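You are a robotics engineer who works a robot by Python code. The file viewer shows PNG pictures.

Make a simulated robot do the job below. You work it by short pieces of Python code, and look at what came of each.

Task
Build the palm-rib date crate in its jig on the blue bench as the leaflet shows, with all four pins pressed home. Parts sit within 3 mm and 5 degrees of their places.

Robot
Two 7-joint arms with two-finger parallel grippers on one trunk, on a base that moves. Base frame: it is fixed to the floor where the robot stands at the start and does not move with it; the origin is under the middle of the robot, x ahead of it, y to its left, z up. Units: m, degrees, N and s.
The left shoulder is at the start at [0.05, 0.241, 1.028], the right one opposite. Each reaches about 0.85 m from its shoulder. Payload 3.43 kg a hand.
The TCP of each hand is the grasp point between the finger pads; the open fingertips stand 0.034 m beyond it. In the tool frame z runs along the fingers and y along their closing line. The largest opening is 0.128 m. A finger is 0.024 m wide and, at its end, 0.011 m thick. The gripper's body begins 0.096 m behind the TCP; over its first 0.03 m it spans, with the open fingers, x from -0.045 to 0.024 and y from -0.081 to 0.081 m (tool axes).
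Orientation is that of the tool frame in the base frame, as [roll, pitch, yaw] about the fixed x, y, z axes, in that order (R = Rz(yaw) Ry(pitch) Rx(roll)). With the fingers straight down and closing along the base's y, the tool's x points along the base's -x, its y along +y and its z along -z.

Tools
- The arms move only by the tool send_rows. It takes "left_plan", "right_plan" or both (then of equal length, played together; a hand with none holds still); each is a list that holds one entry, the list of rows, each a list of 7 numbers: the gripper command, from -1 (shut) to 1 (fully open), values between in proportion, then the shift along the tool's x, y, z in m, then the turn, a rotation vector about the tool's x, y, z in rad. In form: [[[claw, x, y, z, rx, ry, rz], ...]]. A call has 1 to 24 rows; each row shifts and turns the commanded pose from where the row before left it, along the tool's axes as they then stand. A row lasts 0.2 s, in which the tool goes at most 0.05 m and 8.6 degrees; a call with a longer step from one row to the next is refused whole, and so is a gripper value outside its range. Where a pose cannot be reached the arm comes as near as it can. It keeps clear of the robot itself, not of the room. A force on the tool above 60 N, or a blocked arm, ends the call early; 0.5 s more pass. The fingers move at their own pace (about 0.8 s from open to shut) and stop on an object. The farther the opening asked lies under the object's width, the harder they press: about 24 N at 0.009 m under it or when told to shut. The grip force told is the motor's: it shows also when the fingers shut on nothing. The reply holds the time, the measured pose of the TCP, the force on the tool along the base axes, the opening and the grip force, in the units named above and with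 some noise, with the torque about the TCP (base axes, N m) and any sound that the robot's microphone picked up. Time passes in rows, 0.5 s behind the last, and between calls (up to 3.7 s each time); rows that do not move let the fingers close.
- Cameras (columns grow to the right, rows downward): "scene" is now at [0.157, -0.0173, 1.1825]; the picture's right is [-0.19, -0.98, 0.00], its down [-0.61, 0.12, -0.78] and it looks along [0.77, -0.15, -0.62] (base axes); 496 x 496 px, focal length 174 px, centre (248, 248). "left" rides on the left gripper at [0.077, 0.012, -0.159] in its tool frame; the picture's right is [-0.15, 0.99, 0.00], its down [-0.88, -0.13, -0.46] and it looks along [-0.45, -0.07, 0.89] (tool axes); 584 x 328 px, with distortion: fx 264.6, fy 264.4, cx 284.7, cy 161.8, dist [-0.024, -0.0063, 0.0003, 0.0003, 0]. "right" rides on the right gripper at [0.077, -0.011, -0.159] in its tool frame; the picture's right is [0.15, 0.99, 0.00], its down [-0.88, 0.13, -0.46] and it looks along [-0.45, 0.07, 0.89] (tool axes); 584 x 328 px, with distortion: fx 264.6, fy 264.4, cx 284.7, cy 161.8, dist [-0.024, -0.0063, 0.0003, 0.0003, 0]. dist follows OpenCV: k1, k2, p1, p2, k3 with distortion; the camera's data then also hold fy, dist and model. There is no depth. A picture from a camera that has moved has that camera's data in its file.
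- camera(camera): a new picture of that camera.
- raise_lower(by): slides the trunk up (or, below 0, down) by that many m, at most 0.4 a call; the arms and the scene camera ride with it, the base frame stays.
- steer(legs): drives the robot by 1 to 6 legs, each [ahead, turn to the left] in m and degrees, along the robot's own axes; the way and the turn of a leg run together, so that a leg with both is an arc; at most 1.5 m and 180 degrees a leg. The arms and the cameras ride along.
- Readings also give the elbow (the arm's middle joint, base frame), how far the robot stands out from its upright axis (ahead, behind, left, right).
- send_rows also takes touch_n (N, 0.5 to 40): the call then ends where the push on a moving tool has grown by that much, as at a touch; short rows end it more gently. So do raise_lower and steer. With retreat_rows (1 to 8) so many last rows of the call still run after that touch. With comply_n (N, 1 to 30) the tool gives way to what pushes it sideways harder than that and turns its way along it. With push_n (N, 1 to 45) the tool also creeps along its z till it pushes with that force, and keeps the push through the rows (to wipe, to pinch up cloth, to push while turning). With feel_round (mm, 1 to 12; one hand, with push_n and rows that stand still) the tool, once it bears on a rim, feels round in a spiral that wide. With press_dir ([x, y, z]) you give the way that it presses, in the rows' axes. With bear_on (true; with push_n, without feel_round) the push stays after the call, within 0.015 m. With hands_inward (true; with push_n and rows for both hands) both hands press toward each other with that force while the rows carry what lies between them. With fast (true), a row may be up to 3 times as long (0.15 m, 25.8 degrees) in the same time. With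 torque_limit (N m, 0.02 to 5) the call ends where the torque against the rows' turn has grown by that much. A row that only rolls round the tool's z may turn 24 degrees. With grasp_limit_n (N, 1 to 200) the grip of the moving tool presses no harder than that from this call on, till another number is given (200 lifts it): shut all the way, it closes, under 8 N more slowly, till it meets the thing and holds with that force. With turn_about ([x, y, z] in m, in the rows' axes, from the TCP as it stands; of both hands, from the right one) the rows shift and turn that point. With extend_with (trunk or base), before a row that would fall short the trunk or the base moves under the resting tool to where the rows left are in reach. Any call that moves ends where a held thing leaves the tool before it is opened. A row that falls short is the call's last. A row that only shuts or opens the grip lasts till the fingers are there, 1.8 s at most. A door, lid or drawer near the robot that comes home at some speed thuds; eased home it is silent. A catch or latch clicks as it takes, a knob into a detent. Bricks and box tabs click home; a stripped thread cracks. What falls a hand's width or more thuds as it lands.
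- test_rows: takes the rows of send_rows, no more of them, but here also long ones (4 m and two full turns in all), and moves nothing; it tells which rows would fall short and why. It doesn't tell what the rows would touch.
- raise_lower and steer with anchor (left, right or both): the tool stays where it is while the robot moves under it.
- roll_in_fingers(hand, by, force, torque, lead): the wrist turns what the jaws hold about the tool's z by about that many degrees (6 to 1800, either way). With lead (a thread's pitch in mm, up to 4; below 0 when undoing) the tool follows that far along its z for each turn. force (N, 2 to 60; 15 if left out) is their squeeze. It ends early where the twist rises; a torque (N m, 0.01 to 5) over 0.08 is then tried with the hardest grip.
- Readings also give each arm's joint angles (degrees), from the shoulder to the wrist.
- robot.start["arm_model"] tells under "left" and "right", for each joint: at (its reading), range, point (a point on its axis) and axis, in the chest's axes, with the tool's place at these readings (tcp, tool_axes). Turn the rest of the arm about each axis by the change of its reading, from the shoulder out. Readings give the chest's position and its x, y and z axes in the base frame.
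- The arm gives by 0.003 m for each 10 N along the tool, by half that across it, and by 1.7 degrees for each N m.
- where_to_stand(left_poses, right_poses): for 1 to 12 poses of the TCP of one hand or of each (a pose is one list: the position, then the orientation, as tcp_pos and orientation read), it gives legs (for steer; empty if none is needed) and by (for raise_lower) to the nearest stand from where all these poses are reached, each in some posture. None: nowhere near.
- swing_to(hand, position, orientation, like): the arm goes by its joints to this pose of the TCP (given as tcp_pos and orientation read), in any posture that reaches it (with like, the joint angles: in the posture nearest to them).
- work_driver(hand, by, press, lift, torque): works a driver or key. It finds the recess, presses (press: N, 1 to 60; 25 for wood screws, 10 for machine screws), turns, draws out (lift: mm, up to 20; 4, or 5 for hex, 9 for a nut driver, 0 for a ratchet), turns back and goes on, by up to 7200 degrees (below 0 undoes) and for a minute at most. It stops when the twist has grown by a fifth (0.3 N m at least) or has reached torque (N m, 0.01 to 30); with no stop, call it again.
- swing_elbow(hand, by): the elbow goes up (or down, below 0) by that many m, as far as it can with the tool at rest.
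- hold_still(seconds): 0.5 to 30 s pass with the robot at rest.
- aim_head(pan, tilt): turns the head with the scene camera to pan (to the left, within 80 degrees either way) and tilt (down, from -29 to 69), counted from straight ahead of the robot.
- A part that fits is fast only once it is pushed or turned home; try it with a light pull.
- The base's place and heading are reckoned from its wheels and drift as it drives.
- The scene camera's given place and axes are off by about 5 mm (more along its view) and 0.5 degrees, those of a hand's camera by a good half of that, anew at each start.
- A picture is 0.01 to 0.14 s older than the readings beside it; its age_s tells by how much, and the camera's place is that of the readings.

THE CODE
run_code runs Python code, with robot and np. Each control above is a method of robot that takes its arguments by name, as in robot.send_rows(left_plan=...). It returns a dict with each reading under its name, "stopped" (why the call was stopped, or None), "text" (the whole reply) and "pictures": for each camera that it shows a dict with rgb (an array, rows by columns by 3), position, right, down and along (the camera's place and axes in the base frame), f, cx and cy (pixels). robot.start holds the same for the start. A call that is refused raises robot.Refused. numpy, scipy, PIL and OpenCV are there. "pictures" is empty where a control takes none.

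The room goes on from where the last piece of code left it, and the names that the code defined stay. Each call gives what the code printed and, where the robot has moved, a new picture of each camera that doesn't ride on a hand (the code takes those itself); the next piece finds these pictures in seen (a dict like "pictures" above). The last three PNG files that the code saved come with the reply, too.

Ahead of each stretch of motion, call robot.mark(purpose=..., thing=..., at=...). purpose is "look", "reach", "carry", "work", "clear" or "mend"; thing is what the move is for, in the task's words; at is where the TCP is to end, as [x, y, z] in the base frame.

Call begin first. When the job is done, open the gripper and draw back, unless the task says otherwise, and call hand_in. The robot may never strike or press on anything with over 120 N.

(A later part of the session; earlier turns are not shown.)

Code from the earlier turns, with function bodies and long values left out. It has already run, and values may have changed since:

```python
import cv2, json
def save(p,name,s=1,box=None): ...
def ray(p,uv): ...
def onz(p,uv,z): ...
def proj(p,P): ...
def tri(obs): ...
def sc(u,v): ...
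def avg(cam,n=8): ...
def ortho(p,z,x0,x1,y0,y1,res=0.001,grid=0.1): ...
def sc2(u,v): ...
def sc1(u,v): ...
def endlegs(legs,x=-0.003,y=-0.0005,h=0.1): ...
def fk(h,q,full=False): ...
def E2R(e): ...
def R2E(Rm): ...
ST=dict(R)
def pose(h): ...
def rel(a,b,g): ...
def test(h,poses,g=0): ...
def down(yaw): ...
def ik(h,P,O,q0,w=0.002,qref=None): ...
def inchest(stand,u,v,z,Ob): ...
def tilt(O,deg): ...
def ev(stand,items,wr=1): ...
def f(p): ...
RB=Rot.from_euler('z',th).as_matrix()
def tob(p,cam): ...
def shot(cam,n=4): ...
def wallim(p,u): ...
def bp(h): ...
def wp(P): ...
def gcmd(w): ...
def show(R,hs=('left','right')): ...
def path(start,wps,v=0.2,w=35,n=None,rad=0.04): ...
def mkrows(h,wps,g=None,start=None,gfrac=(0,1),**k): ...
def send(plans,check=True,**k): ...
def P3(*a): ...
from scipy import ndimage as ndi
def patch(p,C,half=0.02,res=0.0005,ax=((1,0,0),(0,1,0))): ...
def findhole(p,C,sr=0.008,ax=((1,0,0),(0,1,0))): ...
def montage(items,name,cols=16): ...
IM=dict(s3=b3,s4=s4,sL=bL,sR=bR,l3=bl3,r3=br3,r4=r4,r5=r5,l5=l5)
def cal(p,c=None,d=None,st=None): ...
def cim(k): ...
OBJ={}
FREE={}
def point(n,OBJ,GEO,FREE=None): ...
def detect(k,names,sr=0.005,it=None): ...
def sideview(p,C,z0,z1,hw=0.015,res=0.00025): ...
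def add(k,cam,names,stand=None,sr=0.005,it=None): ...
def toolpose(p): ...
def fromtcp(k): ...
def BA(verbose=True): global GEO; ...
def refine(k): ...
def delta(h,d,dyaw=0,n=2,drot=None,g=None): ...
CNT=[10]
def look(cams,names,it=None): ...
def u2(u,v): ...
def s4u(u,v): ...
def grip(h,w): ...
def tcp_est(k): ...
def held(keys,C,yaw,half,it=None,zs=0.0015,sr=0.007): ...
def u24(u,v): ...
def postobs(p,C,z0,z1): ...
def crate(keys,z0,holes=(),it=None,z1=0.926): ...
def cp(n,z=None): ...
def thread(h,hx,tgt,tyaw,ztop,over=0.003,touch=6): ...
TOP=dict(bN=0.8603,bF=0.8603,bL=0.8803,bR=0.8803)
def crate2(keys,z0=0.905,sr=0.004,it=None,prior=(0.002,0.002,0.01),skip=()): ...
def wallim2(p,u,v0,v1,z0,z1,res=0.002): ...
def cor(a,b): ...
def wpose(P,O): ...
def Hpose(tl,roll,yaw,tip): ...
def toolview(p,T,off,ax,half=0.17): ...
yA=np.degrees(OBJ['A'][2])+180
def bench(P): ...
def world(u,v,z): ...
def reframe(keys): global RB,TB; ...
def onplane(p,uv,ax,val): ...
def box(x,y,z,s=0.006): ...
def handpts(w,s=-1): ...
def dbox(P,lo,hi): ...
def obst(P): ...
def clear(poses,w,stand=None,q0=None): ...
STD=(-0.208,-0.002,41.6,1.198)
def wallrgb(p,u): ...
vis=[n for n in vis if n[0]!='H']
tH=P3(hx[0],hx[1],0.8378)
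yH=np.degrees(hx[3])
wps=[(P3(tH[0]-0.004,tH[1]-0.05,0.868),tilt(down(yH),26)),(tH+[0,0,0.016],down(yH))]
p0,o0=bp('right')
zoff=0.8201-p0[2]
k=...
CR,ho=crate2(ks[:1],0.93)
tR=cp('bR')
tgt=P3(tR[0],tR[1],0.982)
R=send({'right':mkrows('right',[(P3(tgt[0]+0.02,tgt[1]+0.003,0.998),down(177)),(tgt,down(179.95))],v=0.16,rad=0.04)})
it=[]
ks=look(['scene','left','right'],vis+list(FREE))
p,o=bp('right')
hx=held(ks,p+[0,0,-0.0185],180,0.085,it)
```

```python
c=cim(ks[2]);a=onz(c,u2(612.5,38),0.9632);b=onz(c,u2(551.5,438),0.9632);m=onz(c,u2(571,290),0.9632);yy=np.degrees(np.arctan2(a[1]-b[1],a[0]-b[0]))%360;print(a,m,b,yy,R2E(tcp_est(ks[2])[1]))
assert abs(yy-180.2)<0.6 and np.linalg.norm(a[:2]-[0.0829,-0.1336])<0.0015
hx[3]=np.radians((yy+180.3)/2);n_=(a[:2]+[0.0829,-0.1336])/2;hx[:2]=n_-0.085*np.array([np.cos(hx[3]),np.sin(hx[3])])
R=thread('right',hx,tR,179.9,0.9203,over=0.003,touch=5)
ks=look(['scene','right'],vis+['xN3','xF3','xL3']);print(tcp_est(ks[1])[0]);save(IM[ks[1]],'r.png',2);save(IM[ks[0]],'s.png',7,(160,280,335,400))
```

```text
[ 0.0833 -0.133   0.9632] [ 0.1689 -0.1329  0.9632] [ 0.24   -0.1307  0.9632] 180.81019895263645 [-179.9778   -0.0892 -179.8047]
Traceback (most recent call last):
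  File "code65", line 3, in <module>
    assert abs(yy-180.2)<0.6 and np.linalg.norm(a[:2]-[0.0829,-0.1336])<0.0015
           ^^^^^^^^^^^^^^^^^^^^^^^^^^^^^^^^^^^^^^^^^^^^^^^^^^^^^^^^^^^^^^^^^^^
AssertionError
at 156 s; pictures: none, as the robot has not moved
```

```python
def edges(k,ztool=0.0185):
    p,o=tcp_est(k);c=cim(k);out=[]
    ys=np.arange(-0.016,0.016,0.0001)
    for x in (0.065,0.055,0.045,0.035,0.025,-0.045,-0.055,-0.062):
        X,Y=np.meshgrid(x+np.linspace(-0.004,0.004,9),ys)
        P=p+np.stack([X.ravel(),Y.ravel(),np.full(X.size,ztool)],1)@o.T;uv=proj(c,P).astype(np.float32)
        im=cv2.remap(c['rgb'].astype(np.float32),uv[:,0].reshape(X.shape),uv[:,1].reshape(X.shape),cv2.INTER_CUBIC).mean(1)
        g=np.linalg.norm(ndi.gaussian_filter1d(im,4,axis=0,order=1),axis=1)
        e=[ys[m][g[m].argmax()] for m in ((ys<-0.008)&(ys>-0.014),(ys>0.008)&(ys<0.014))];out.append(e)
    print(k,R2E(o).round(2));print((np.array(out).T*1e3).round(1))
for k in ('r11','r15','r32','r42'): edges(k)
```

```text
r11 [179.72  -0.17  89.75]
[[-12.  -11.2 -11.6 -11.3 -11.9  -9.3  -9.2  -8.9]
 [ 11.5  11.4  11.4  11.5  11.5  11.6  11.7  11.6]]
r15 [-179.98   -0.02   89.68]
[[-11.4 -11.1 -11.2 -11.3 -11.2  -9.5  -9.3  -9.1]
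 [ 11.   11.   10.9  11.   11.   11.2  11.2  11.4]]
r32 [179.48  -0.24  90.49]
[[-11.5 -11.2 -11.1 -11.8 -11.4  -9.4  -9.2  -9. ]
 [ 11.1  11.1  11.1  11.2  11.2  11.4  11.4  11.4]]
r42 [-179.98   -0.09 -179.8 ]
[[-10.9 -10.9 -10.9 -10.9 -10.9  -9.3  -9.1  -8.8]
 [ 11.6  11.6  11.6  11.6  11.5   8.7  11.2  11.1]]
at 156 s; pictures: none, as the robot has not moved
```

```python
hx[3]=np.radians(180.2);n_=(a[:2]+[0.0829,-0.1336])/2;hx[:2]=n_-0.085*np.array([np.cos(hx[3]),np.sin(hx[3])])
R=thread('right',hx,tR,179.9,0.9203,over=0.003,touch=5)
ks=look(['scene','right'],vis+['xN3','xF3','xL3']);print(tcp_est(ks[1])[0]);save(IM[ks[1]],'r.png',2);save(IM[ks[0]],'s.png',7,(160,280,335,400))
PIN=[P3(0.369,v,0.913) for v in (-0.281,-0.331,-0.381,-0.431)]
it=[(k+' %d'%i,sideview(cim(k),PIN[i],0.84,0.935)) for k,i in [('r5',2),('r14',1),('r13',1),('r13',2),('r31',0),('r4',0),('r4',1),('r4',2),('r42',3),('sR',3),('s1',0),('s1',3),('r3',0),('r3',1),('r3',2),('r3',3),('l3',0),('l3',1),('l3',2),('l3',3)]];montage(it,'m.png',10)
```

```text
corr [0.0019 0.0012 0.    ] -0.3 down 0.045890444226167615
right t 158.5 P [ 0.172  -0.1307  0.9378] E [179.9    0.   179.86] F [ 1.   1.9 -0.1] T [ 0.06 -0.05  0.14] gap 0.0212 24.0 q [78.4, 41.9, -82.2, 123.5, -97.2, 94.7, -98.4]
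stopped: None chest z 1.198 {"right joints allow a turn about the tool's z of": [270.0, -70.0]}
 refine s43 6 dev [ 0.8 -0.1 -0.4 -0.1 -0.2 -0.4] res 0.4
 refine r43 2 dev [-2.6 -1.4  0.4 -0.1  0.1 -1.3] res 0.7
[ 0.1707 -0.1318  0.9381]
at 158 s; pictures: scene, r.png, s.png, m.png
```

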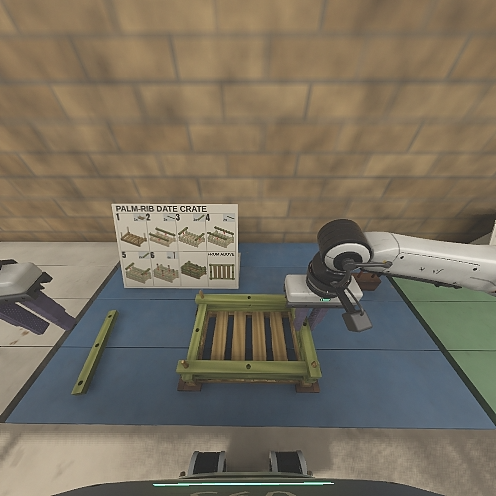

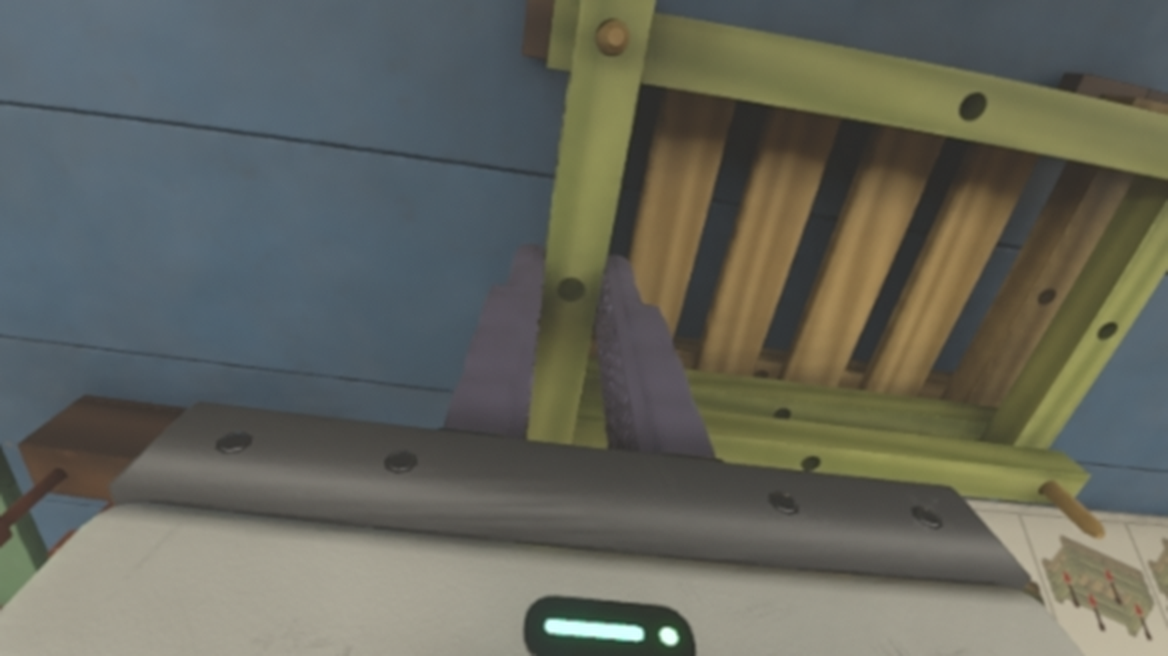

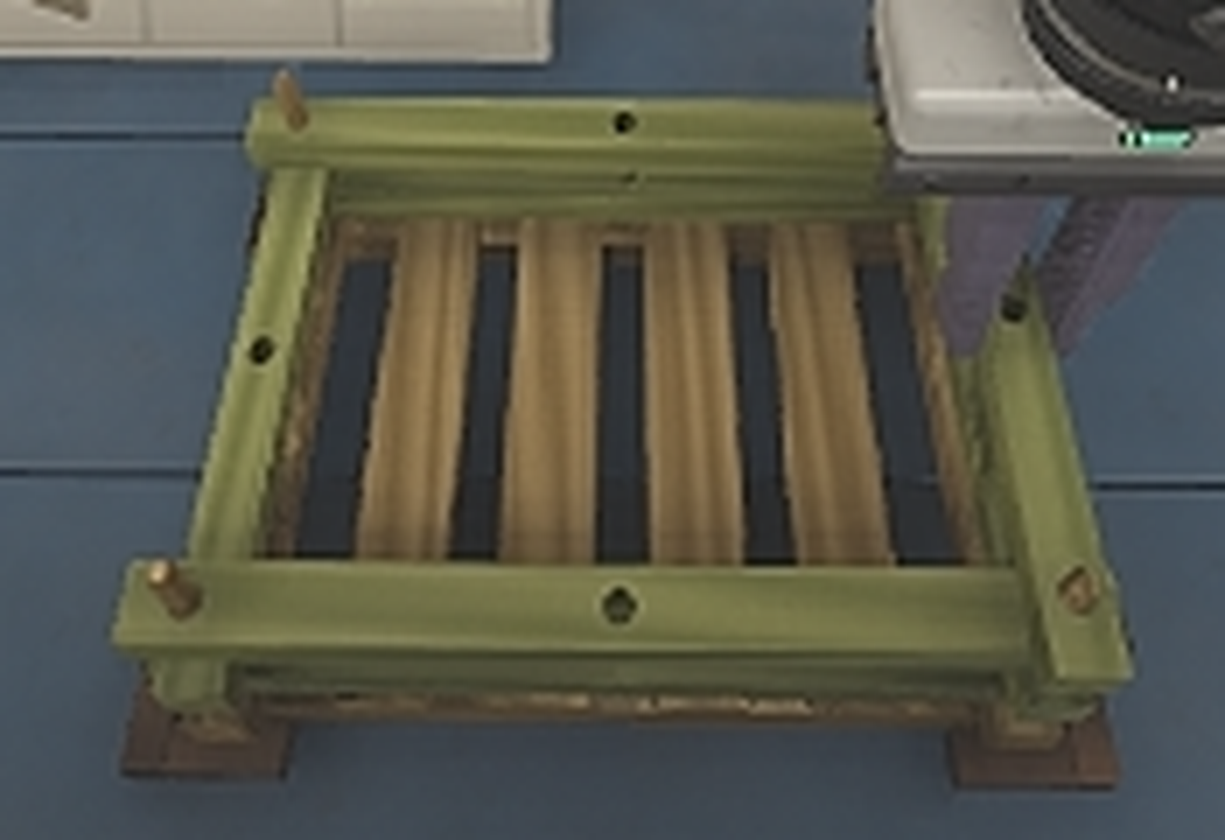

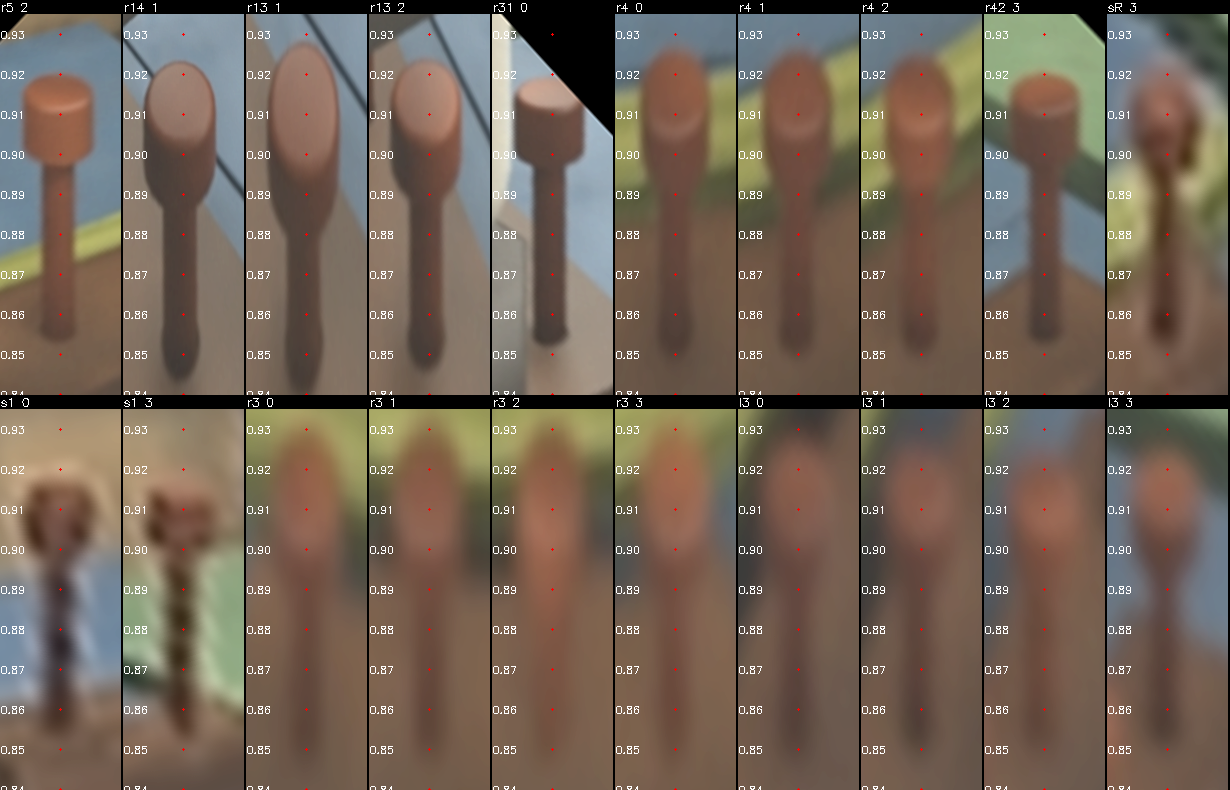

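```python
p0,o0=bp('right');PIN=[P3(0.369,v,0.915) for v in (-0.2808,-0.3308,-0.3808,-0.4308)]
robot.mark(purpose='clear',thing='third short rib',at=wp(PIN[0]+[0,0,0.065]))
R=send({'right':[grip('right',0.038)]},check=False)
tA=P3(*OBJ['A'][:2],0.8382)
robot.mark(purpose='reach',thing='fourth short rib',at=wp(tA))
rr=mkrows('right',[(p0+[0,0,0.062],o0),(PIN[0]+[0,0,0.065],down(90))],v=0.18,w=38,rad=0.035)
R=send({'right':rr,'left':mkrows('left',[(tA+[0,0,0.06],down(yA)),(tA+[0,0,0.012],down(yA))],n=len(rr))})
FREE.clear();TOP['bR']=0.9203
ks=look(['scene','left','right'],vis);print(tcp_est(ks[1])[0],tA);CR,ho=crate2(ks[:1],0.93);kP0=ks[2]
save(IM[ks[1]],'l.png',2);save(IM[ks[2]],'r.png',2)
```

```text
right t 159.2 P [ 0.1706 -0.1307  0.9368] E [180.     0.   179.86] F [-0.4 -0.1  0.1] T [ 0.    0.   -0.02] gap 0.0385 0.0 q [78.3, 41.8, -82.2, 123.5, -97.2, 94.7, -98.4]
stopped: None chest z 1.198 {'left_mean force': [0.03, 0.13, -0.06], 'right_mean force': [-0.07, 0.62, 0.55], "right joints allow a turn about the tool's z of": [270.0, -70.0]}
right t 162.9 P [ 0.369  -0.2818  0.9793] E [180.     0.3   89.76] F [ 0.4 -0.8 -0.7] T [-0.03 -0.    0.02] gap 0.0385 0.0 q [84.3, 42.4, -77.6, 75.6, -96.4, 97.2, -56.8]
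left t 162.9 P [0.1515 0.4251 0.85  ] E [ 179.8     0.1  -170.24] F [-0.7 -0.3 -0.5] T [ 0.04 -0.   -0.01] gap 0.0421 0.1 q [94.9, 84.6, -117.4, 115.6, 80.0, -69.6, 42.0]
stopped: None chest z 1.1988 {"left joints allow a turn about the tool's z of": [210.0, -130.0], "right joints allow a turn about the tool's z of": [230.0, -110.0]}
 refine s44 2 dev [-0.   0.3  0.3  0.  -0.2 -0.5] res 0.6
 refine l44 3 dev [-1.1 -0.6  0.2  0.2  0.1 -1.2] res 1.1
[0.1528 0.424  0.8494] [0.1516 0.4245 0.8382]
crate [0.17   0.0038] -0.19 sd [0.4 0.4 3.3] [] res []
    s44 bN [0.0853 0.0046 0.9003] [0.2 0.5]
    s44 bF [0.255  0.0032 0.9003] [ 0.1 -0.3]
    s44 bL [0.1701 0.1386 0.8803] [-0.4 -0.3]
    s44 bR [ 0.1697 -0.131   0.9203] [0.1 0.3]
at 163 s; pictures: scene, l.png, r.png
```

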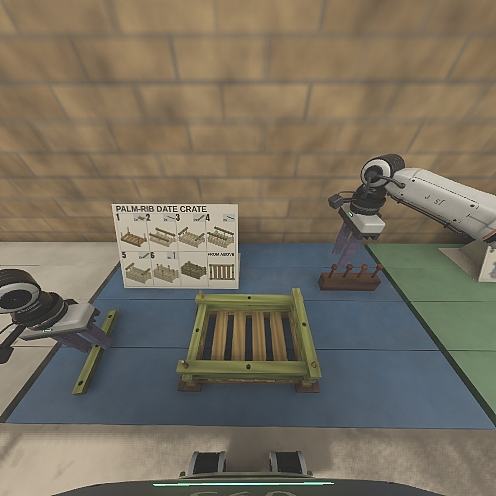

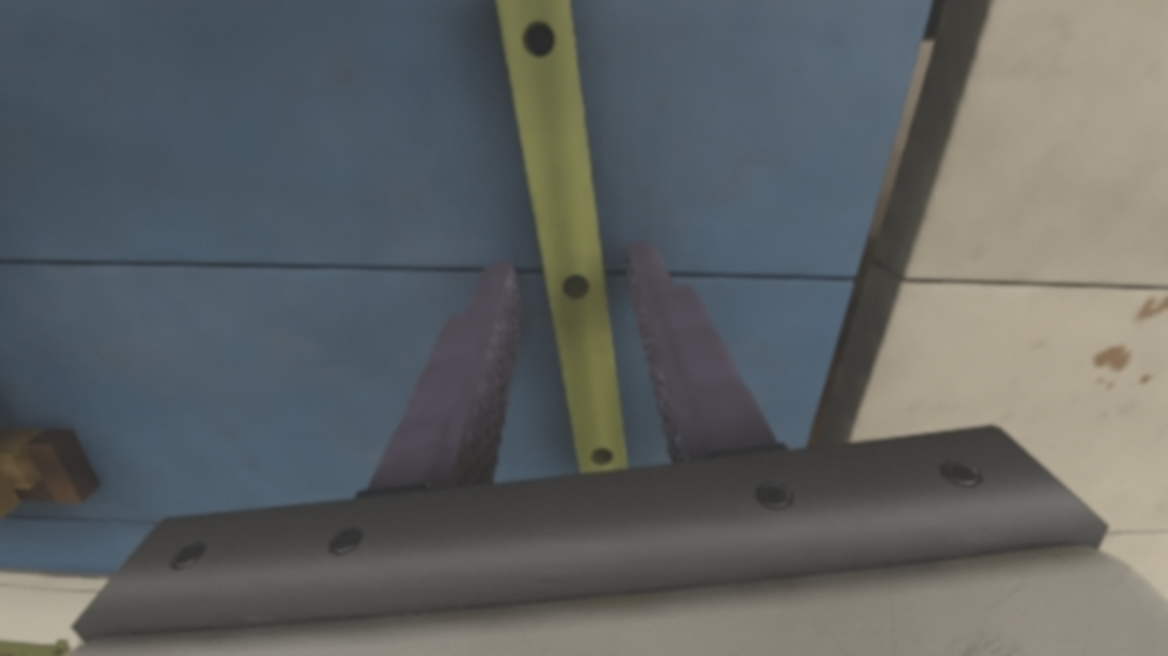

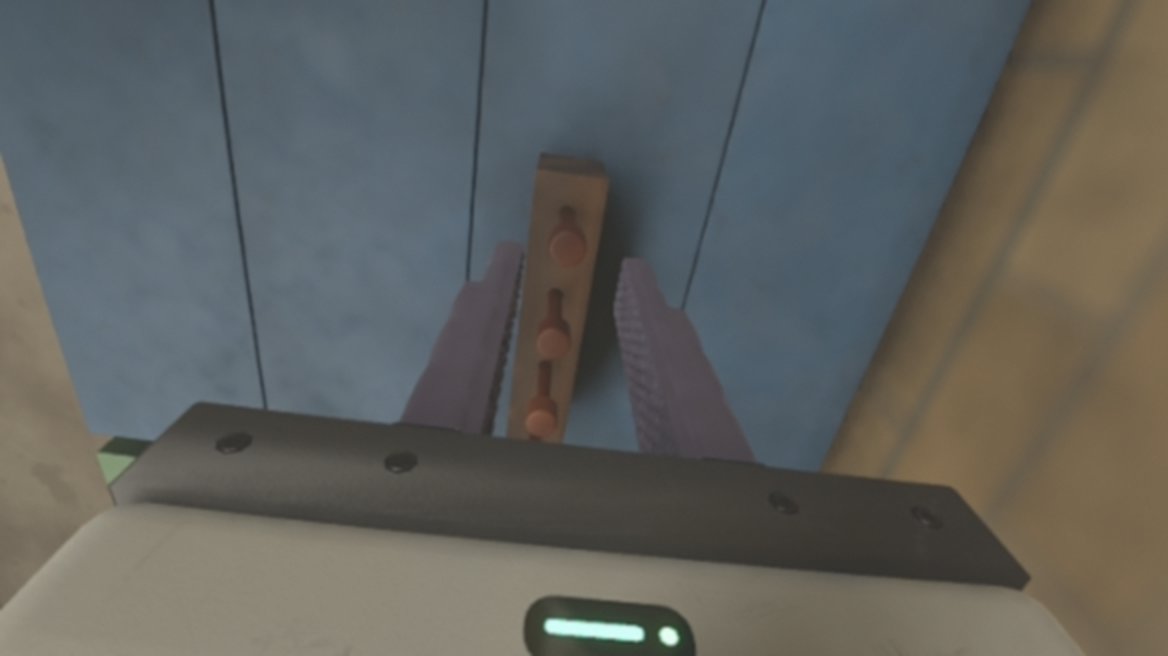

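```python
for k,n,P in ho: FREE['x'+n[1]+'4']=P
vis=[]
R=send({'left':delta('left',[0,0.0003,-0.0115],0,n=2)+[[-1,0,0,0,0,0,0]]});assert 0.019<R['left_finger_gap']<0.024
p0,o0=bp('left');off=P3(-0.001,0,-0.018)
tL=cp('bL');tgt=P3(tL[0]-off[0],tL[1],0.982)
robot.mark(purpose='carry',thing='fourth short rib',at=wp([tgt[0],tgt[1],0.938]))
R=send({'left':mkrows('left',[(p0+[0,0,0.05],o0),(P3(0.162,0.30,0.998),down(185)),(P3(tgt[0],tgt[1]+0.02,0.998),down(180)),(tgt,down(179.8))],v=0.18,rad=0.04)})
it=[];ks=look(['scene','left'],list(FREE))
p,o=bp('left');print(tcp_est(ks[1])[0],R2E(tcp_est(ks[1])[1]));hx=held(ks,p+off,180,0.085,it);print('target',tL,cp('bNL'));edges(ks[1],0.018);edges('l22',0.0155)
save(IM[ks[1]],'l.png',2);montage(it,'m.png',10)
```

```text
left t 164.5 P [0.153  0.4233 0.8393] E [ 179.9     0.   -170.24] F [-0.4 -0.1  0.6] T [-0.03 -0.05  0.03] gap 0.0217 24.2 q [93.3, 83.5, -117.9, 114.5, 79.5, -67.6, 42.2]
stopped: None chest z 1.1988 {"left joints allow a turn about the tool's z of": [210.0, -130.0]}
left t 167.5 P [0.172  0.1416 0.9814] E [-179.8     0.2   179.96] F [0.6 0.4 0.6] T [ 0.02 -0.01 -0.01] gap 0.0217 24.2 q [106.8, 38.9, -104.4, 122.3, 99.0, -79.9, 80.3]
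stopped: None chest z 1.1976 {"left joints allow a turn about the tool's z of": [250.0, -90.0]}
 refine s45 4 dev [ 0.1  0.1  0.  -0.2 -0.2 -0.3] res 0.4
 refine l45 3 dev [-1.3  0.2  3.6  0.2  1.4 -0.4] res 0.9
[0.173  0.1408 0.9806] [-179.9577    0.1955 -179.9479]
held [0.1709 0.1402 0.9631] yaw 180.03 pitch -0.04 sd [0.1 1.7 1. ] [1.13 0.43] [('s45', 2), ('l45', 2)] res px [ 0.  -0.1  0.  -0. ]
target [0.1705 0.1389 0.8403] [0.0855 0.1392 0.9347]
l45 [-179.96    0.2  -179.95]
[[-11.6 -11.7 -11.7 -11.6 -11.8 -11.6 -11.4 -11.5]
 [ 10.5  10.6  10.5  10.4  10.4  10.3  10.5  10.4]]
l22 [-179.95   -0.06  179.92]
[[-11.6 -11.7 -11.7 -11.7 -11.8 -11.9 -11.6 -11.7]
 [ 10.7  10.7  10.7  10.5  10.6  10.3  10.5  10.4]]
at 168 s; pictures: scene, l.png, m.png
```

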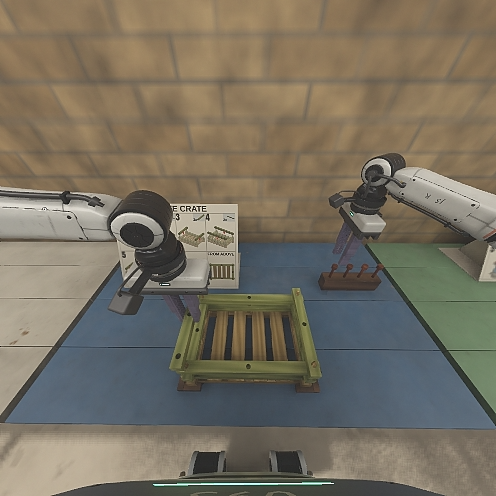

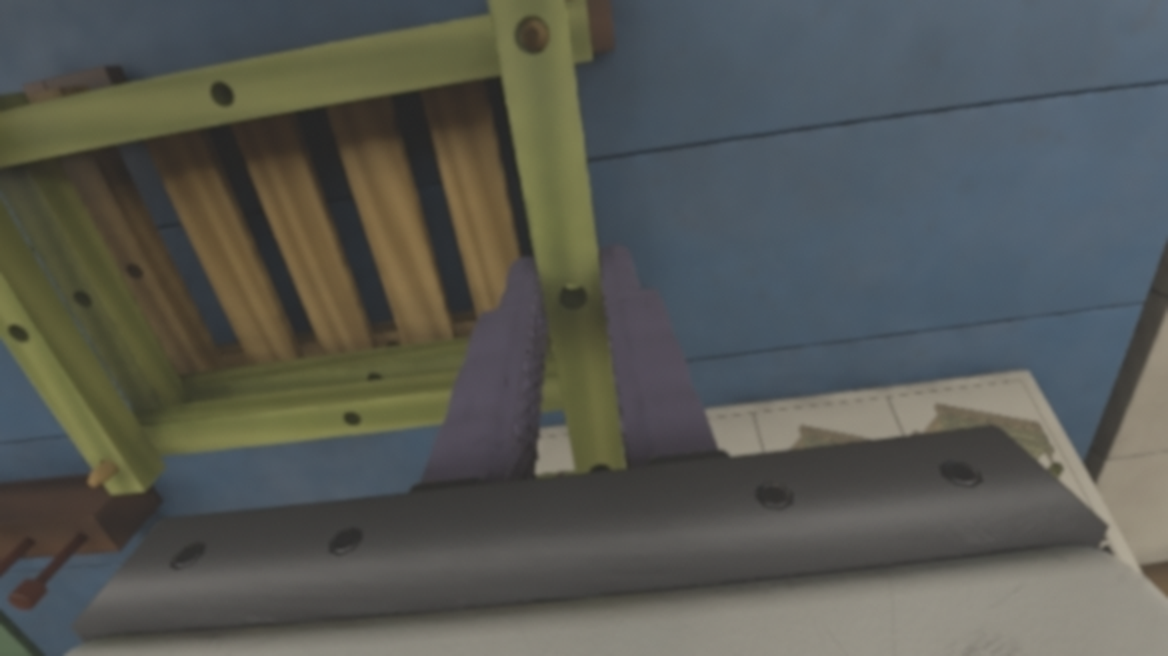

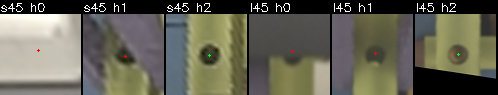

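```python
R=thread('left',hx,tL-[0.0002,0.0003,0],179.85,0.9203,over=0.003,touch=5)
ks=look(['scene','left'],['xN4','xF4','xR4']);print(tcp_est(ks[1])[0]);save(IM[ks[1]],'l.png',2);save(IM[ks[0]],'s.png',7,(160,280,335,400))
o90=down(90)
for n in ('bF','bL','bN','bR'):
    X=cp(n);print(n,test('right',[(world(*(PIN[0]+[0,0,0.022])),RB@o90),(world(0.369,-0.281,1.08),RB@o90),(world(X[0],X[1],1.08),RB@o90),(world(X[0],X[1],0.935),RB@o90)])['text'])
```

```text
corr [-0.0006 -0.0016  0.    ] -0.18 down 0.04580470905749723
left t 170.4 P [0.1699 0.138  0.9407] E [-179.8     0.1   179.96] F [-2.8 -0.3  0.1] T [-0.    0.02  0.  ] gap 0.0217 24.1 q [102.9, 37.7, -108.4, 122.2, 93.2, -75.7, 81.9]
stopped: stopped in row 11 (left hand): the force on the tool changed by as much as was asked; the commanded pose now lies on the row's line, as far along as the tool got chest z 1.198 {"left joints allow a turn about the tool's z of": [250.0, -90.0], 'stopped in row 11 (left hand)': "the force on the tool changed by as much as was asked; the commanded pose now lies on the row's line, as far along as the tool got"}
 refine s46 3 dev [ 0.1  0.2  0.3 -0.2 -0.1 -0.2] res 0.3
 refine l46 2 dev [-1.3 -0.   2.3 -0.1 -0.3  0.7] res 0.6
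[0.1725 0.1389 0.9402]
bF every row is in reach
bL right hand would fall short: row 3, 4 (row 3: the arm would meet the other arm; short by 0.072 m and 0.0 degrees; no clear posture reaches the last pose from here; it does with the base -0.1 m ahead and 0.0 to the left; it does with the tool turned by [5.0, 30.0, 0.0] degrees about the base axes; with extend_with the robot looks for a place from which the rows are in reach)
bN every row is in reach
bR every row is in reach
at 170 s; pictures: scene, l.png, s.png
```

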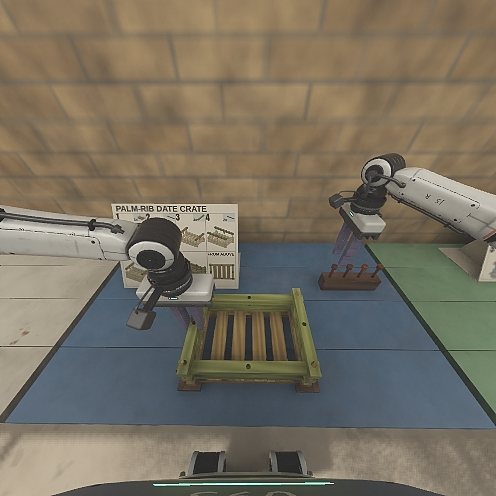

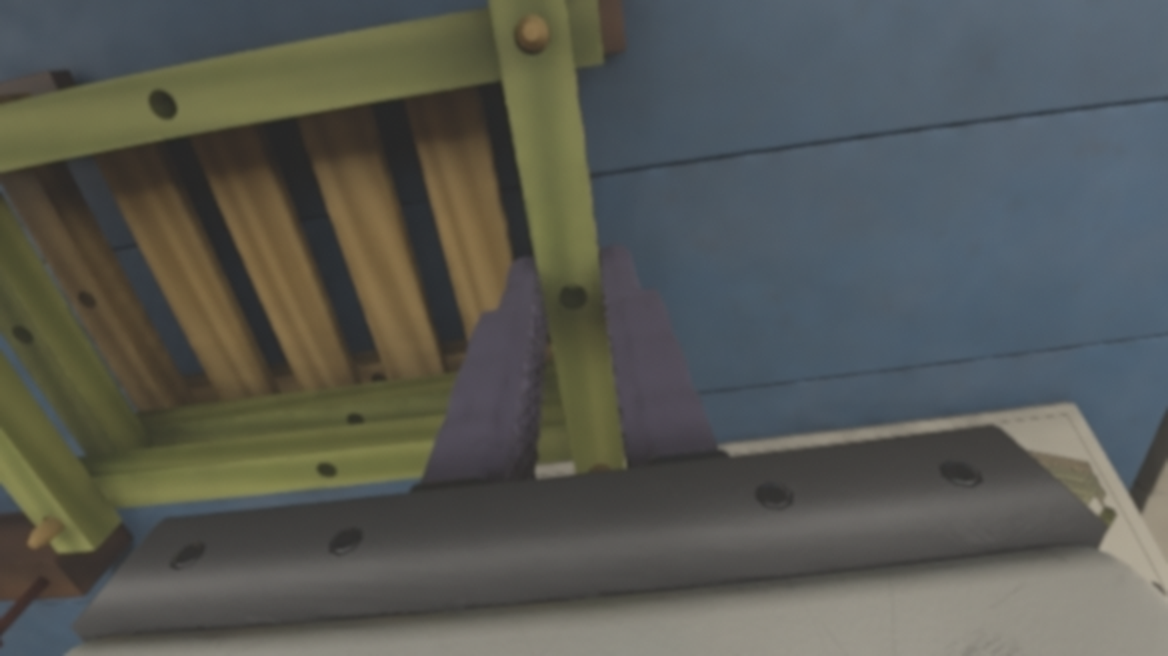

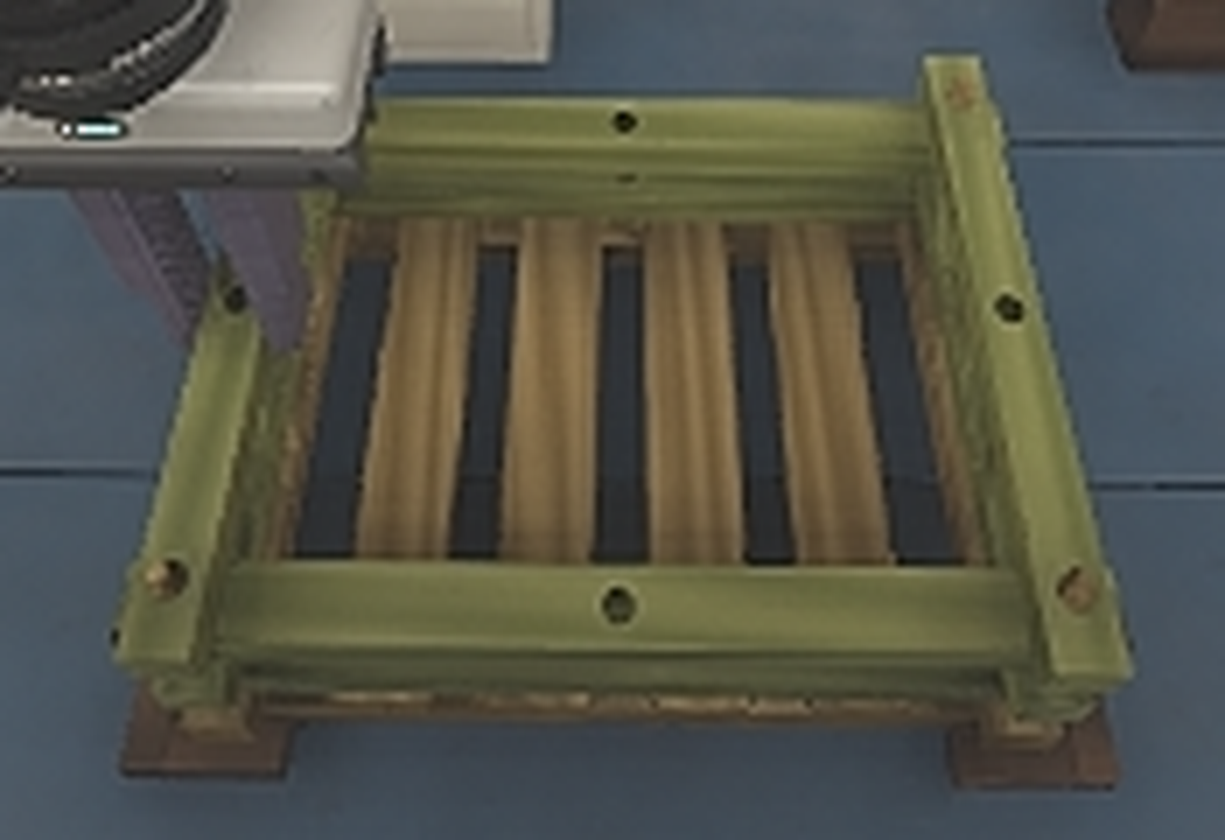

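```python
p0,o0=bp('left');tp=P3(0.14,0.37,1.06)
robot.mark(purpose='clear',thing='fourth short rib',at=wp(tp))
R=send({'left':[grip('left',0.042)]},check=False)
R=send({'left':mkrows('left',[(p0+[0,0,0.06],o0),(tp,down(160))],v=0.18,rad=0.035)})
TOP['bL']=0.9203
ks=look(['scene','left'],['xN4','xF4','xR4']);CR,ho=crate2(ks,0.93)
print(tri([(cim(k),findhole(cim(k),cp('bL',0.9203),0.005)['uv']) for k in ks]))
save(IM[ks[1]],'l.png',2);save(IM[ks[0]],'s.png',7,(160,280,335,400))
c=cim(kP0);print('pin1 top seen',onz(c,u2(567,249),0.915),onz(c,u2(552,345),0.915),onz(c,u2(540,423),0.915),'tcp',tcp_est(kP0)[0],bp('right')[0])
```

```text
left t 171.1 P [0.1727 0.1377 0.9419] E [-179.8     0.1   179.96] F [0.3 0.6 0.1] T [ 0.    0.   -0.02] gap 0.0414 0.0 q [102.8, 37.4, -108.3, 121.9, 93.2, -75.7, 81.8]
stopped: None chest z 1.198 {'left_mean force': [-1.55, 0.99, -0.45], 'right_mean force': [0.02, -0.18, -0.04], "left joints allow a turn about the tool's z of": [250.0, -90.0]}
left t 173.6 P [0.1391 0.3723 1.0588] E [179.7    0.2  159.86] F [-0.3 -0.2 -0.7] T [-0.03 -0.01  0.01] gap 0.0414 0.0 q [116.4, 83.0, -97.7, 124.7, 103.1, -103.2, 22.2]
stopped: None chest z 1.2003 {"left joints allow a turn about the tool's z of": [190.0, -150.0]}
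 refine s47 3 dev [ 0.1  0.1  0.  -0.   0.1 -0. ] res 0.2
 refine l47 2 dev [-0.6 -0.6  0.1  1.  -0.1  0.7] res 0.4
crate [0.1701 0.0038] -0.21 sd [0.3 0.3 2.4] [] res []
    s47 bN [0.0853 0.0046 0.9003] [0.1 0.5]
    s47 bF [0.255  0.0034 0.9003] [ 0.  -0.1]
    s47 bL [0.1705 0.1384 0.9203] [-0.1 -0.5]
    s47 bR [ 0.1696 -0.1311  0.9203] [0.  0.2]
    l47 bN [0.0852 0.0048 0.9003] [0.1 0.6]
    l47 bL [0.1702 0.1383 0.9203] [-0.4 -0.6]
    l47 bR [ 0.1698 -0.1314  0.9203] [ 0.2 -0.1]
(array([0.1703, 0.1384, 0.9205]), [0.0001, 0.0001])
pin1 top seen [ 0.3691 -0.2807  0.915 ] [ 0.3686 -0.3312  0.915 ] [ 0.3682 -0.3799  0.915 ] tcp [ 0.3705 -0.2816  0.978 ] [ 0.37   -0.2827  0.9789]
at 174 s; pictures: scene, l.png, s.png
```

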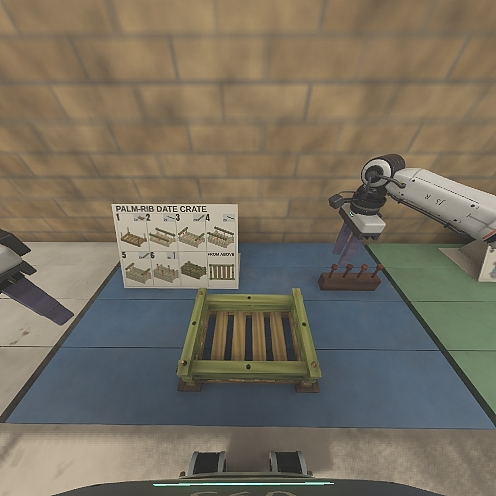

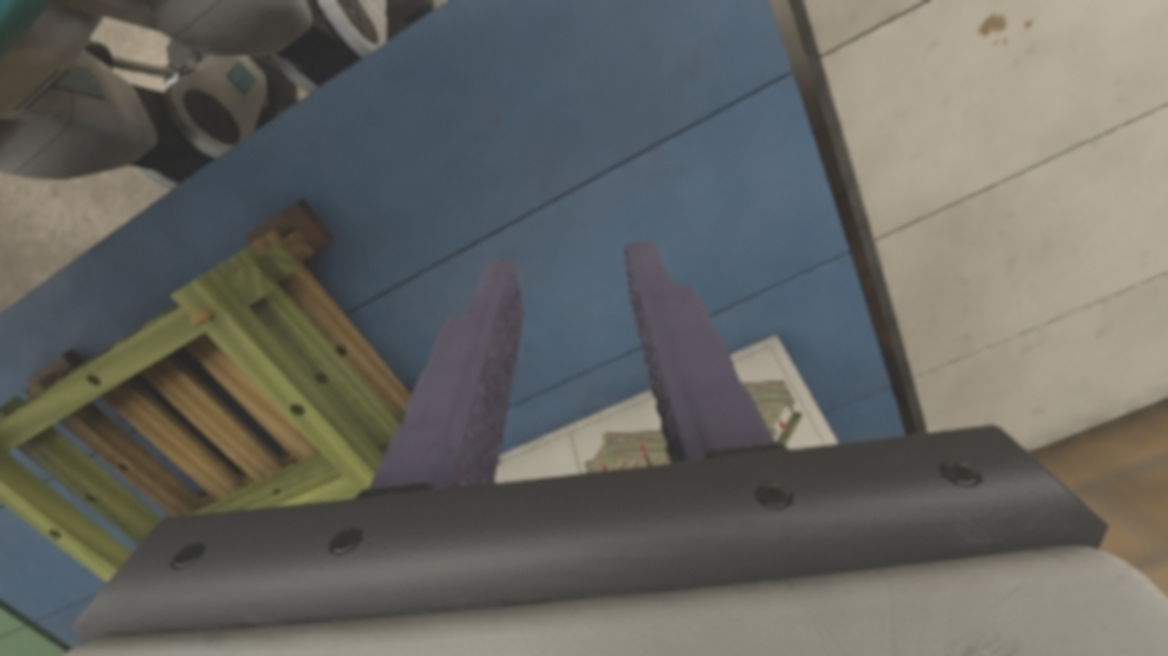

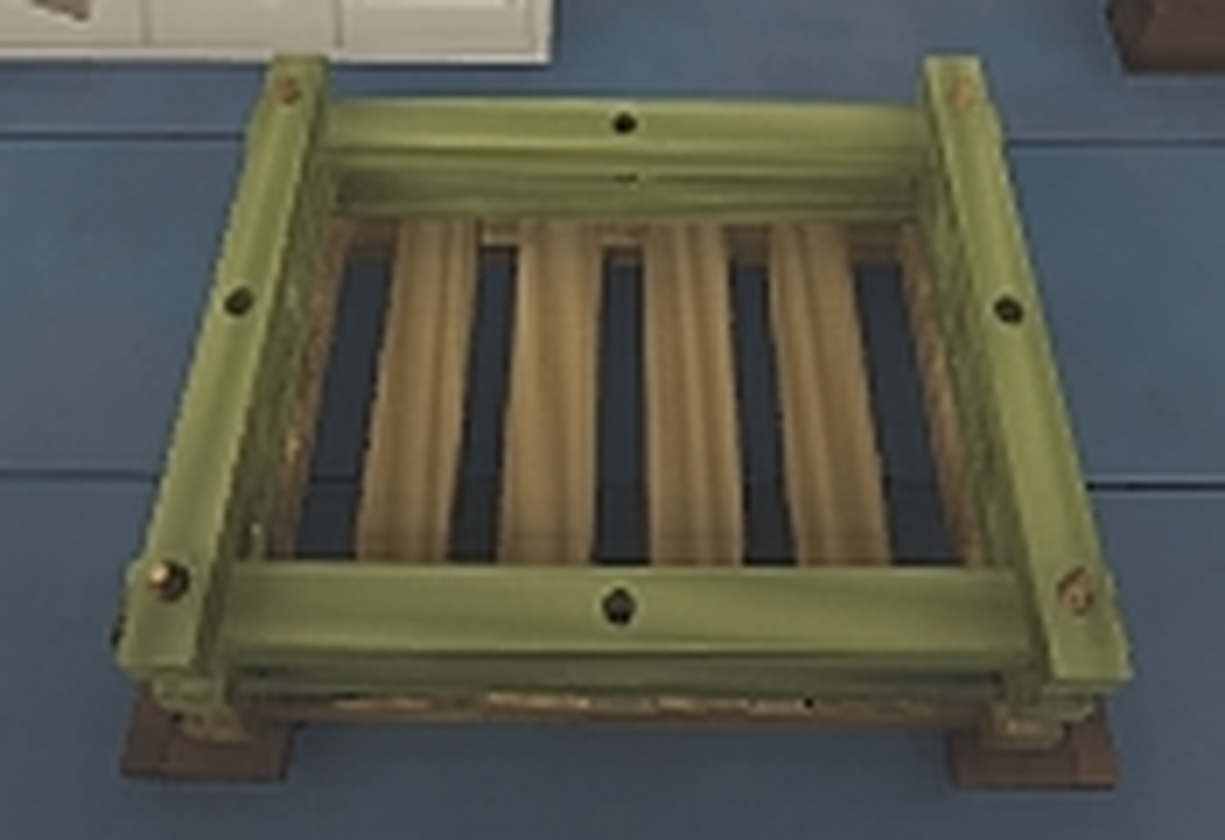

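```python
FREE.clear()
for n in TOP: FREE['x'+n[1]+'5']=np.mean([P for k,m,P in ho if m==n],0)
robot.mark(purpose='reach',thing='first pin',at=wp(PIN[0]+[0,0,0.022]))
p0,o0=bp('right')
R=send({'right':mkrows('right',[(p0+[-0.001,0.001,-0.0412],down(90))],v=0.06)})
k=look(['right'],[])[0];print(tcp_est(k)[0]);save(IM[k],'r.png',5,(220,80,350,230));kP1=k
def tooloverlay(k,z,half=0.025,res=0.0001):
    p,o=tcp_est(k);im,_,_=patch(cim(k),p+z*o[:,2],half,res,ax=(o[:,0],-o[:,1]));im=np.clip(im*1.7,0,255).astype(np.uint8);n=im.shape[0]//2
    cv2.circle(im,(n,n),int(0.0088/res),(0,255,0),1);cv2.circle(im,(n,n),2,(0,255,0),-1);return im
save(tooloverlay(k,0.022),'m.png')
```

```text
right t 174.9 P [ 0.3687 -0.2819  0.937 ] E [-179.9     0.2    89.76] F [ 0.6 -0.  -0.4] T [ 0.04  0.02 -0.03] gap 0.0385 0.0 q [80.2, 42.7, -78.8, 75.9, -98.2, 92.7, -56.8]
stopped: None chest z 1.2003 {"right joints allow a turn about the tool's z of": [230.0, -110.0]}
[ 0.3683 -0.2828  0.9361]
at 175 s; pictures: scene, r.png, m.png
```

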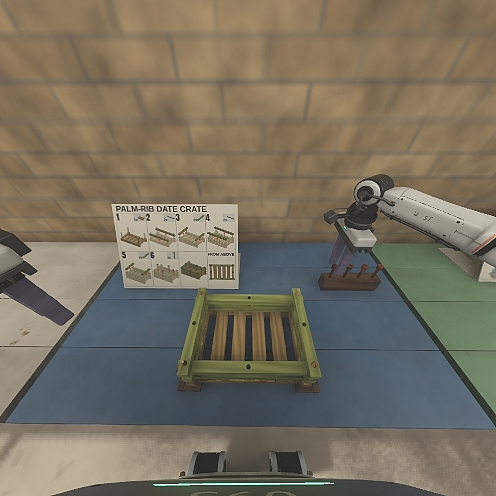

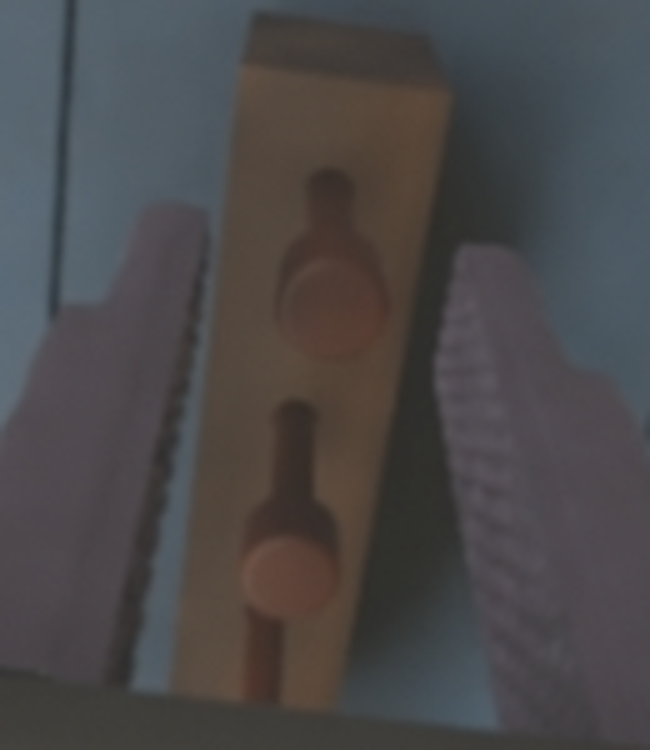

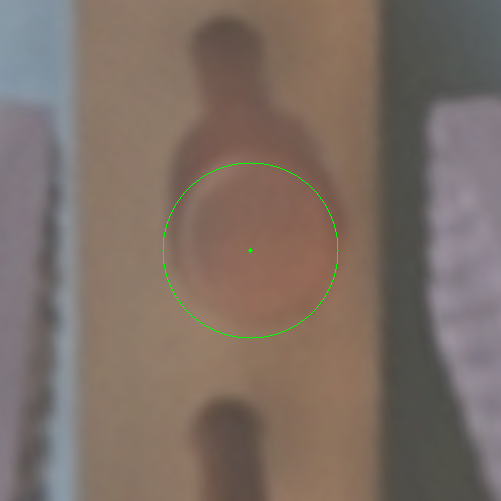

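```python
R=send({'right':delta('right',[0.001,0.001,0.0003],0,n=2,g=gcmd(0.024))+[[-1,0,0,0,0,0,0]]});assert 0.014<R['right_finger_gap']<0.020
kg=look(['right'],[])[0];zg=tcp_est(kg)[0][2];print(tcp_est(kg)[0])
robot.mark(purpose='carry',thing='first pin',at=wp(FREE['xL5']+[0,0,0.036]))
R=send({'right':delta('right',[0,0,0.148],0,n=9)})
ks=look(['scene','right'],list(FREE));T=tcp_est(ks[1]);print(T[0])
save(IM[ks[1]],'r.png',5,(220,60,350,230))
montage([('s',sideview(cim(ks[0]),T[0],0.93,1.08)),('r',sideview(cim(ks[1]),T[0],0.93,1.08)),('r',tooloverlay(ks[1],0.022))],'m.png')
```

```text
right t 176.3 P [ 0.3695 -0.2802  0.9374] E [180.     0.1   90.26] F [-0.   0.3  0.2] T [ 0.04 -0.   -0.01] gap 0.0167 24.1 q [80.3, 42.4, -78.8, 75.6, -98.1, 92.8, -57.3]
stopped: None chest z 1.2003 {"right joints allow a turn about the tool's z of": [230.0, -110.0]}
[ 0.3701 -0.2793  0.938 ]
right t 178.4 P [ 0.3693 -0.2798  1.0844] E [180.     0.1   90.26] F [-0.2  1.5  0.5] T [-0.03 -0.02 -0.04] gap 0.0167 24.0 q [98.8, 39.9, -81.2, 70.4, -88.5, 105.9, -58.3]
stopped: None chest z 1.1976 {"right joints allow a turn about the tool's z of": [230.0, -110.0]}
 refine s50 4 dev [ 0.1  0.1  0.1 -0.2  0.2  0.1] res 0.3
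[ 0.3704 -0.2795  1.0852]
at 178 s; pictures: scene, r.png, m.png
```

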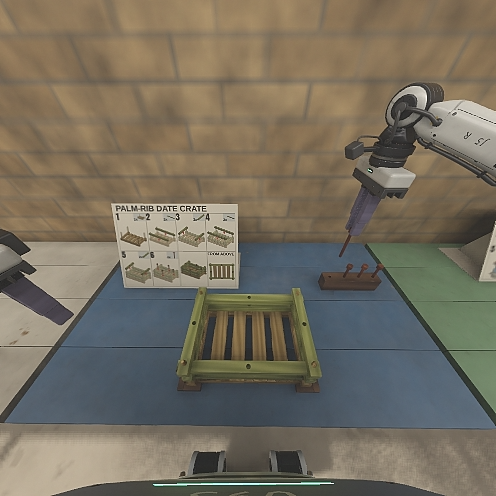

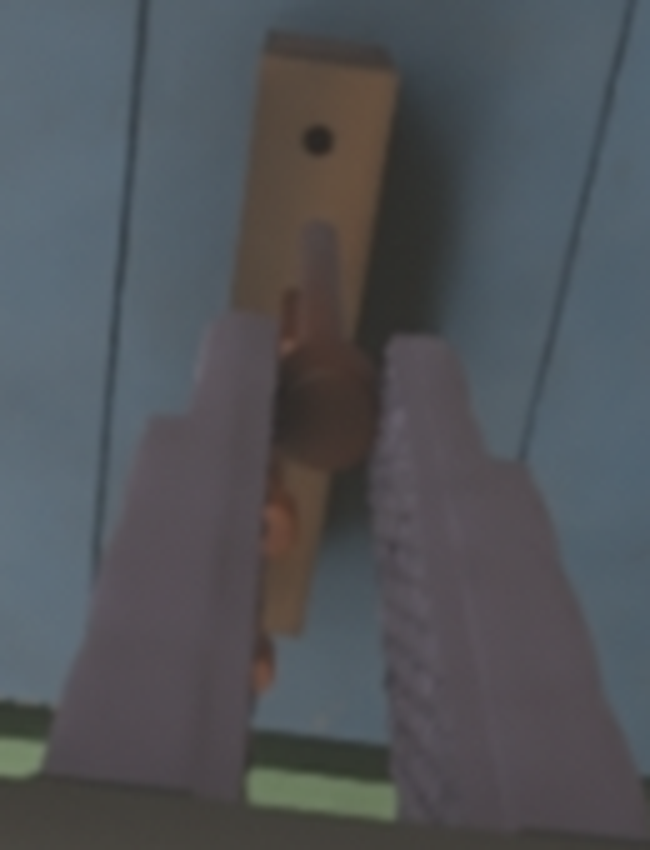

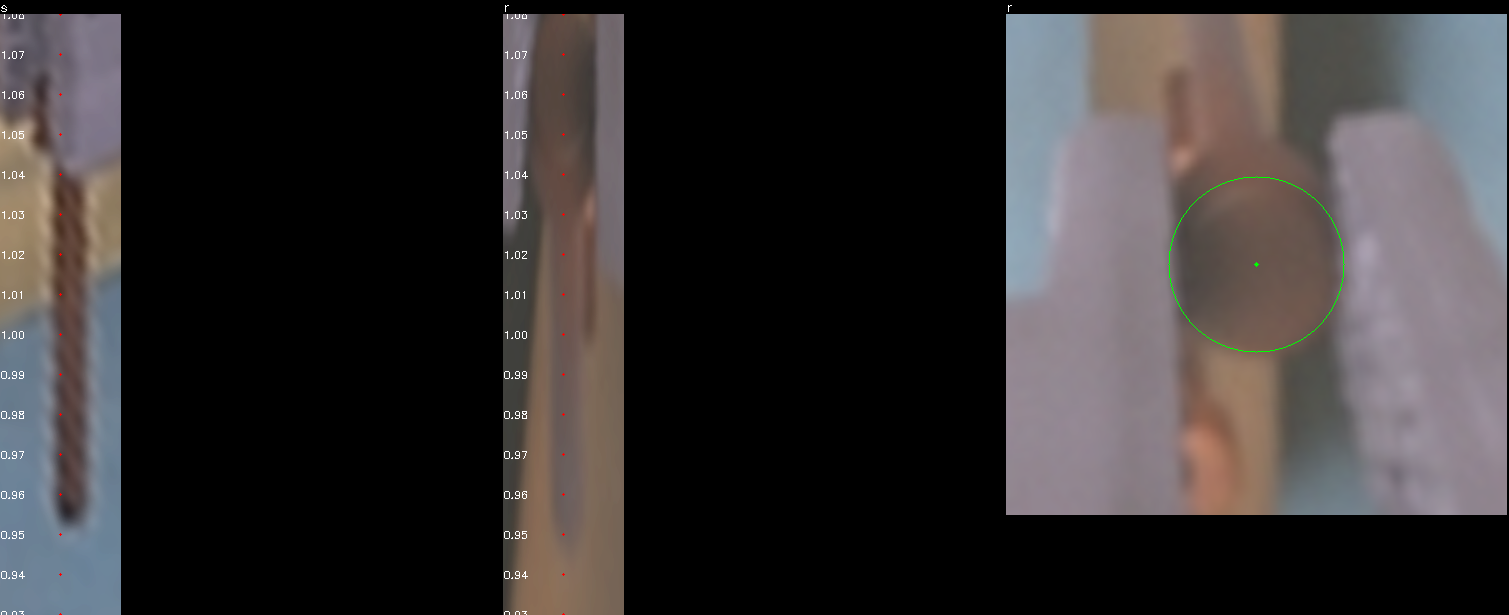

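```python
X=FREE['xL5'];tgt=P3(X[0],X[1]+0.001,X[2]+0.132+0.006)
R=send({'right':mkrows('right',[(P3(tgt[0]+0.005,tgt[1]-0.012,1.085),down(90)),(tgt,down(90))],v=0.18,rad=0.03)})
ks=look(['scene','left','right'],['xN5','xF5','xR5']);T=tcp_est(ks[2]);print(T[0],R2E(T[1]))
montage([(k,sideview(cim(k),X,0.90,1.05)) for k in ks],'m.png');save(IM[ks[2]],'r.png',2);save(IM[ks[1]],'l.png',2)
```

```text
right t 181.8 P [0.1727 0.142  1.0586] E [179.8   -0.2   89.76] F [-0.2  0.3 -0.3] T [ 0.01 -0.03  0.02] gap 0.0167 24.0 q [102.3, -9.9, -84.8, 79.8, -78.7, 94.9, 1.7]
stopped: None chest z 1.1977 {"right joints allow a turn about the tool's z of": [180.0, -170.0]}
 refine s51 3 dev [ 0.1  0.1 -0.1 -0.2 -0.1 -0.3] res 0.3
 refine l51 2 dev [-0.4  0.4  0.1 -0.3 -0.4  0.4] res 0.7
 refine r51 1 dev [-0.9 -0.3 -0.2  0.2 -0.8  0.1] res 0.2
[0.1721 0.141  1.0582] [179.734   -0.2081  89.6888]
at 182 s; pictures: scene, m.png, r.png, l.png
```

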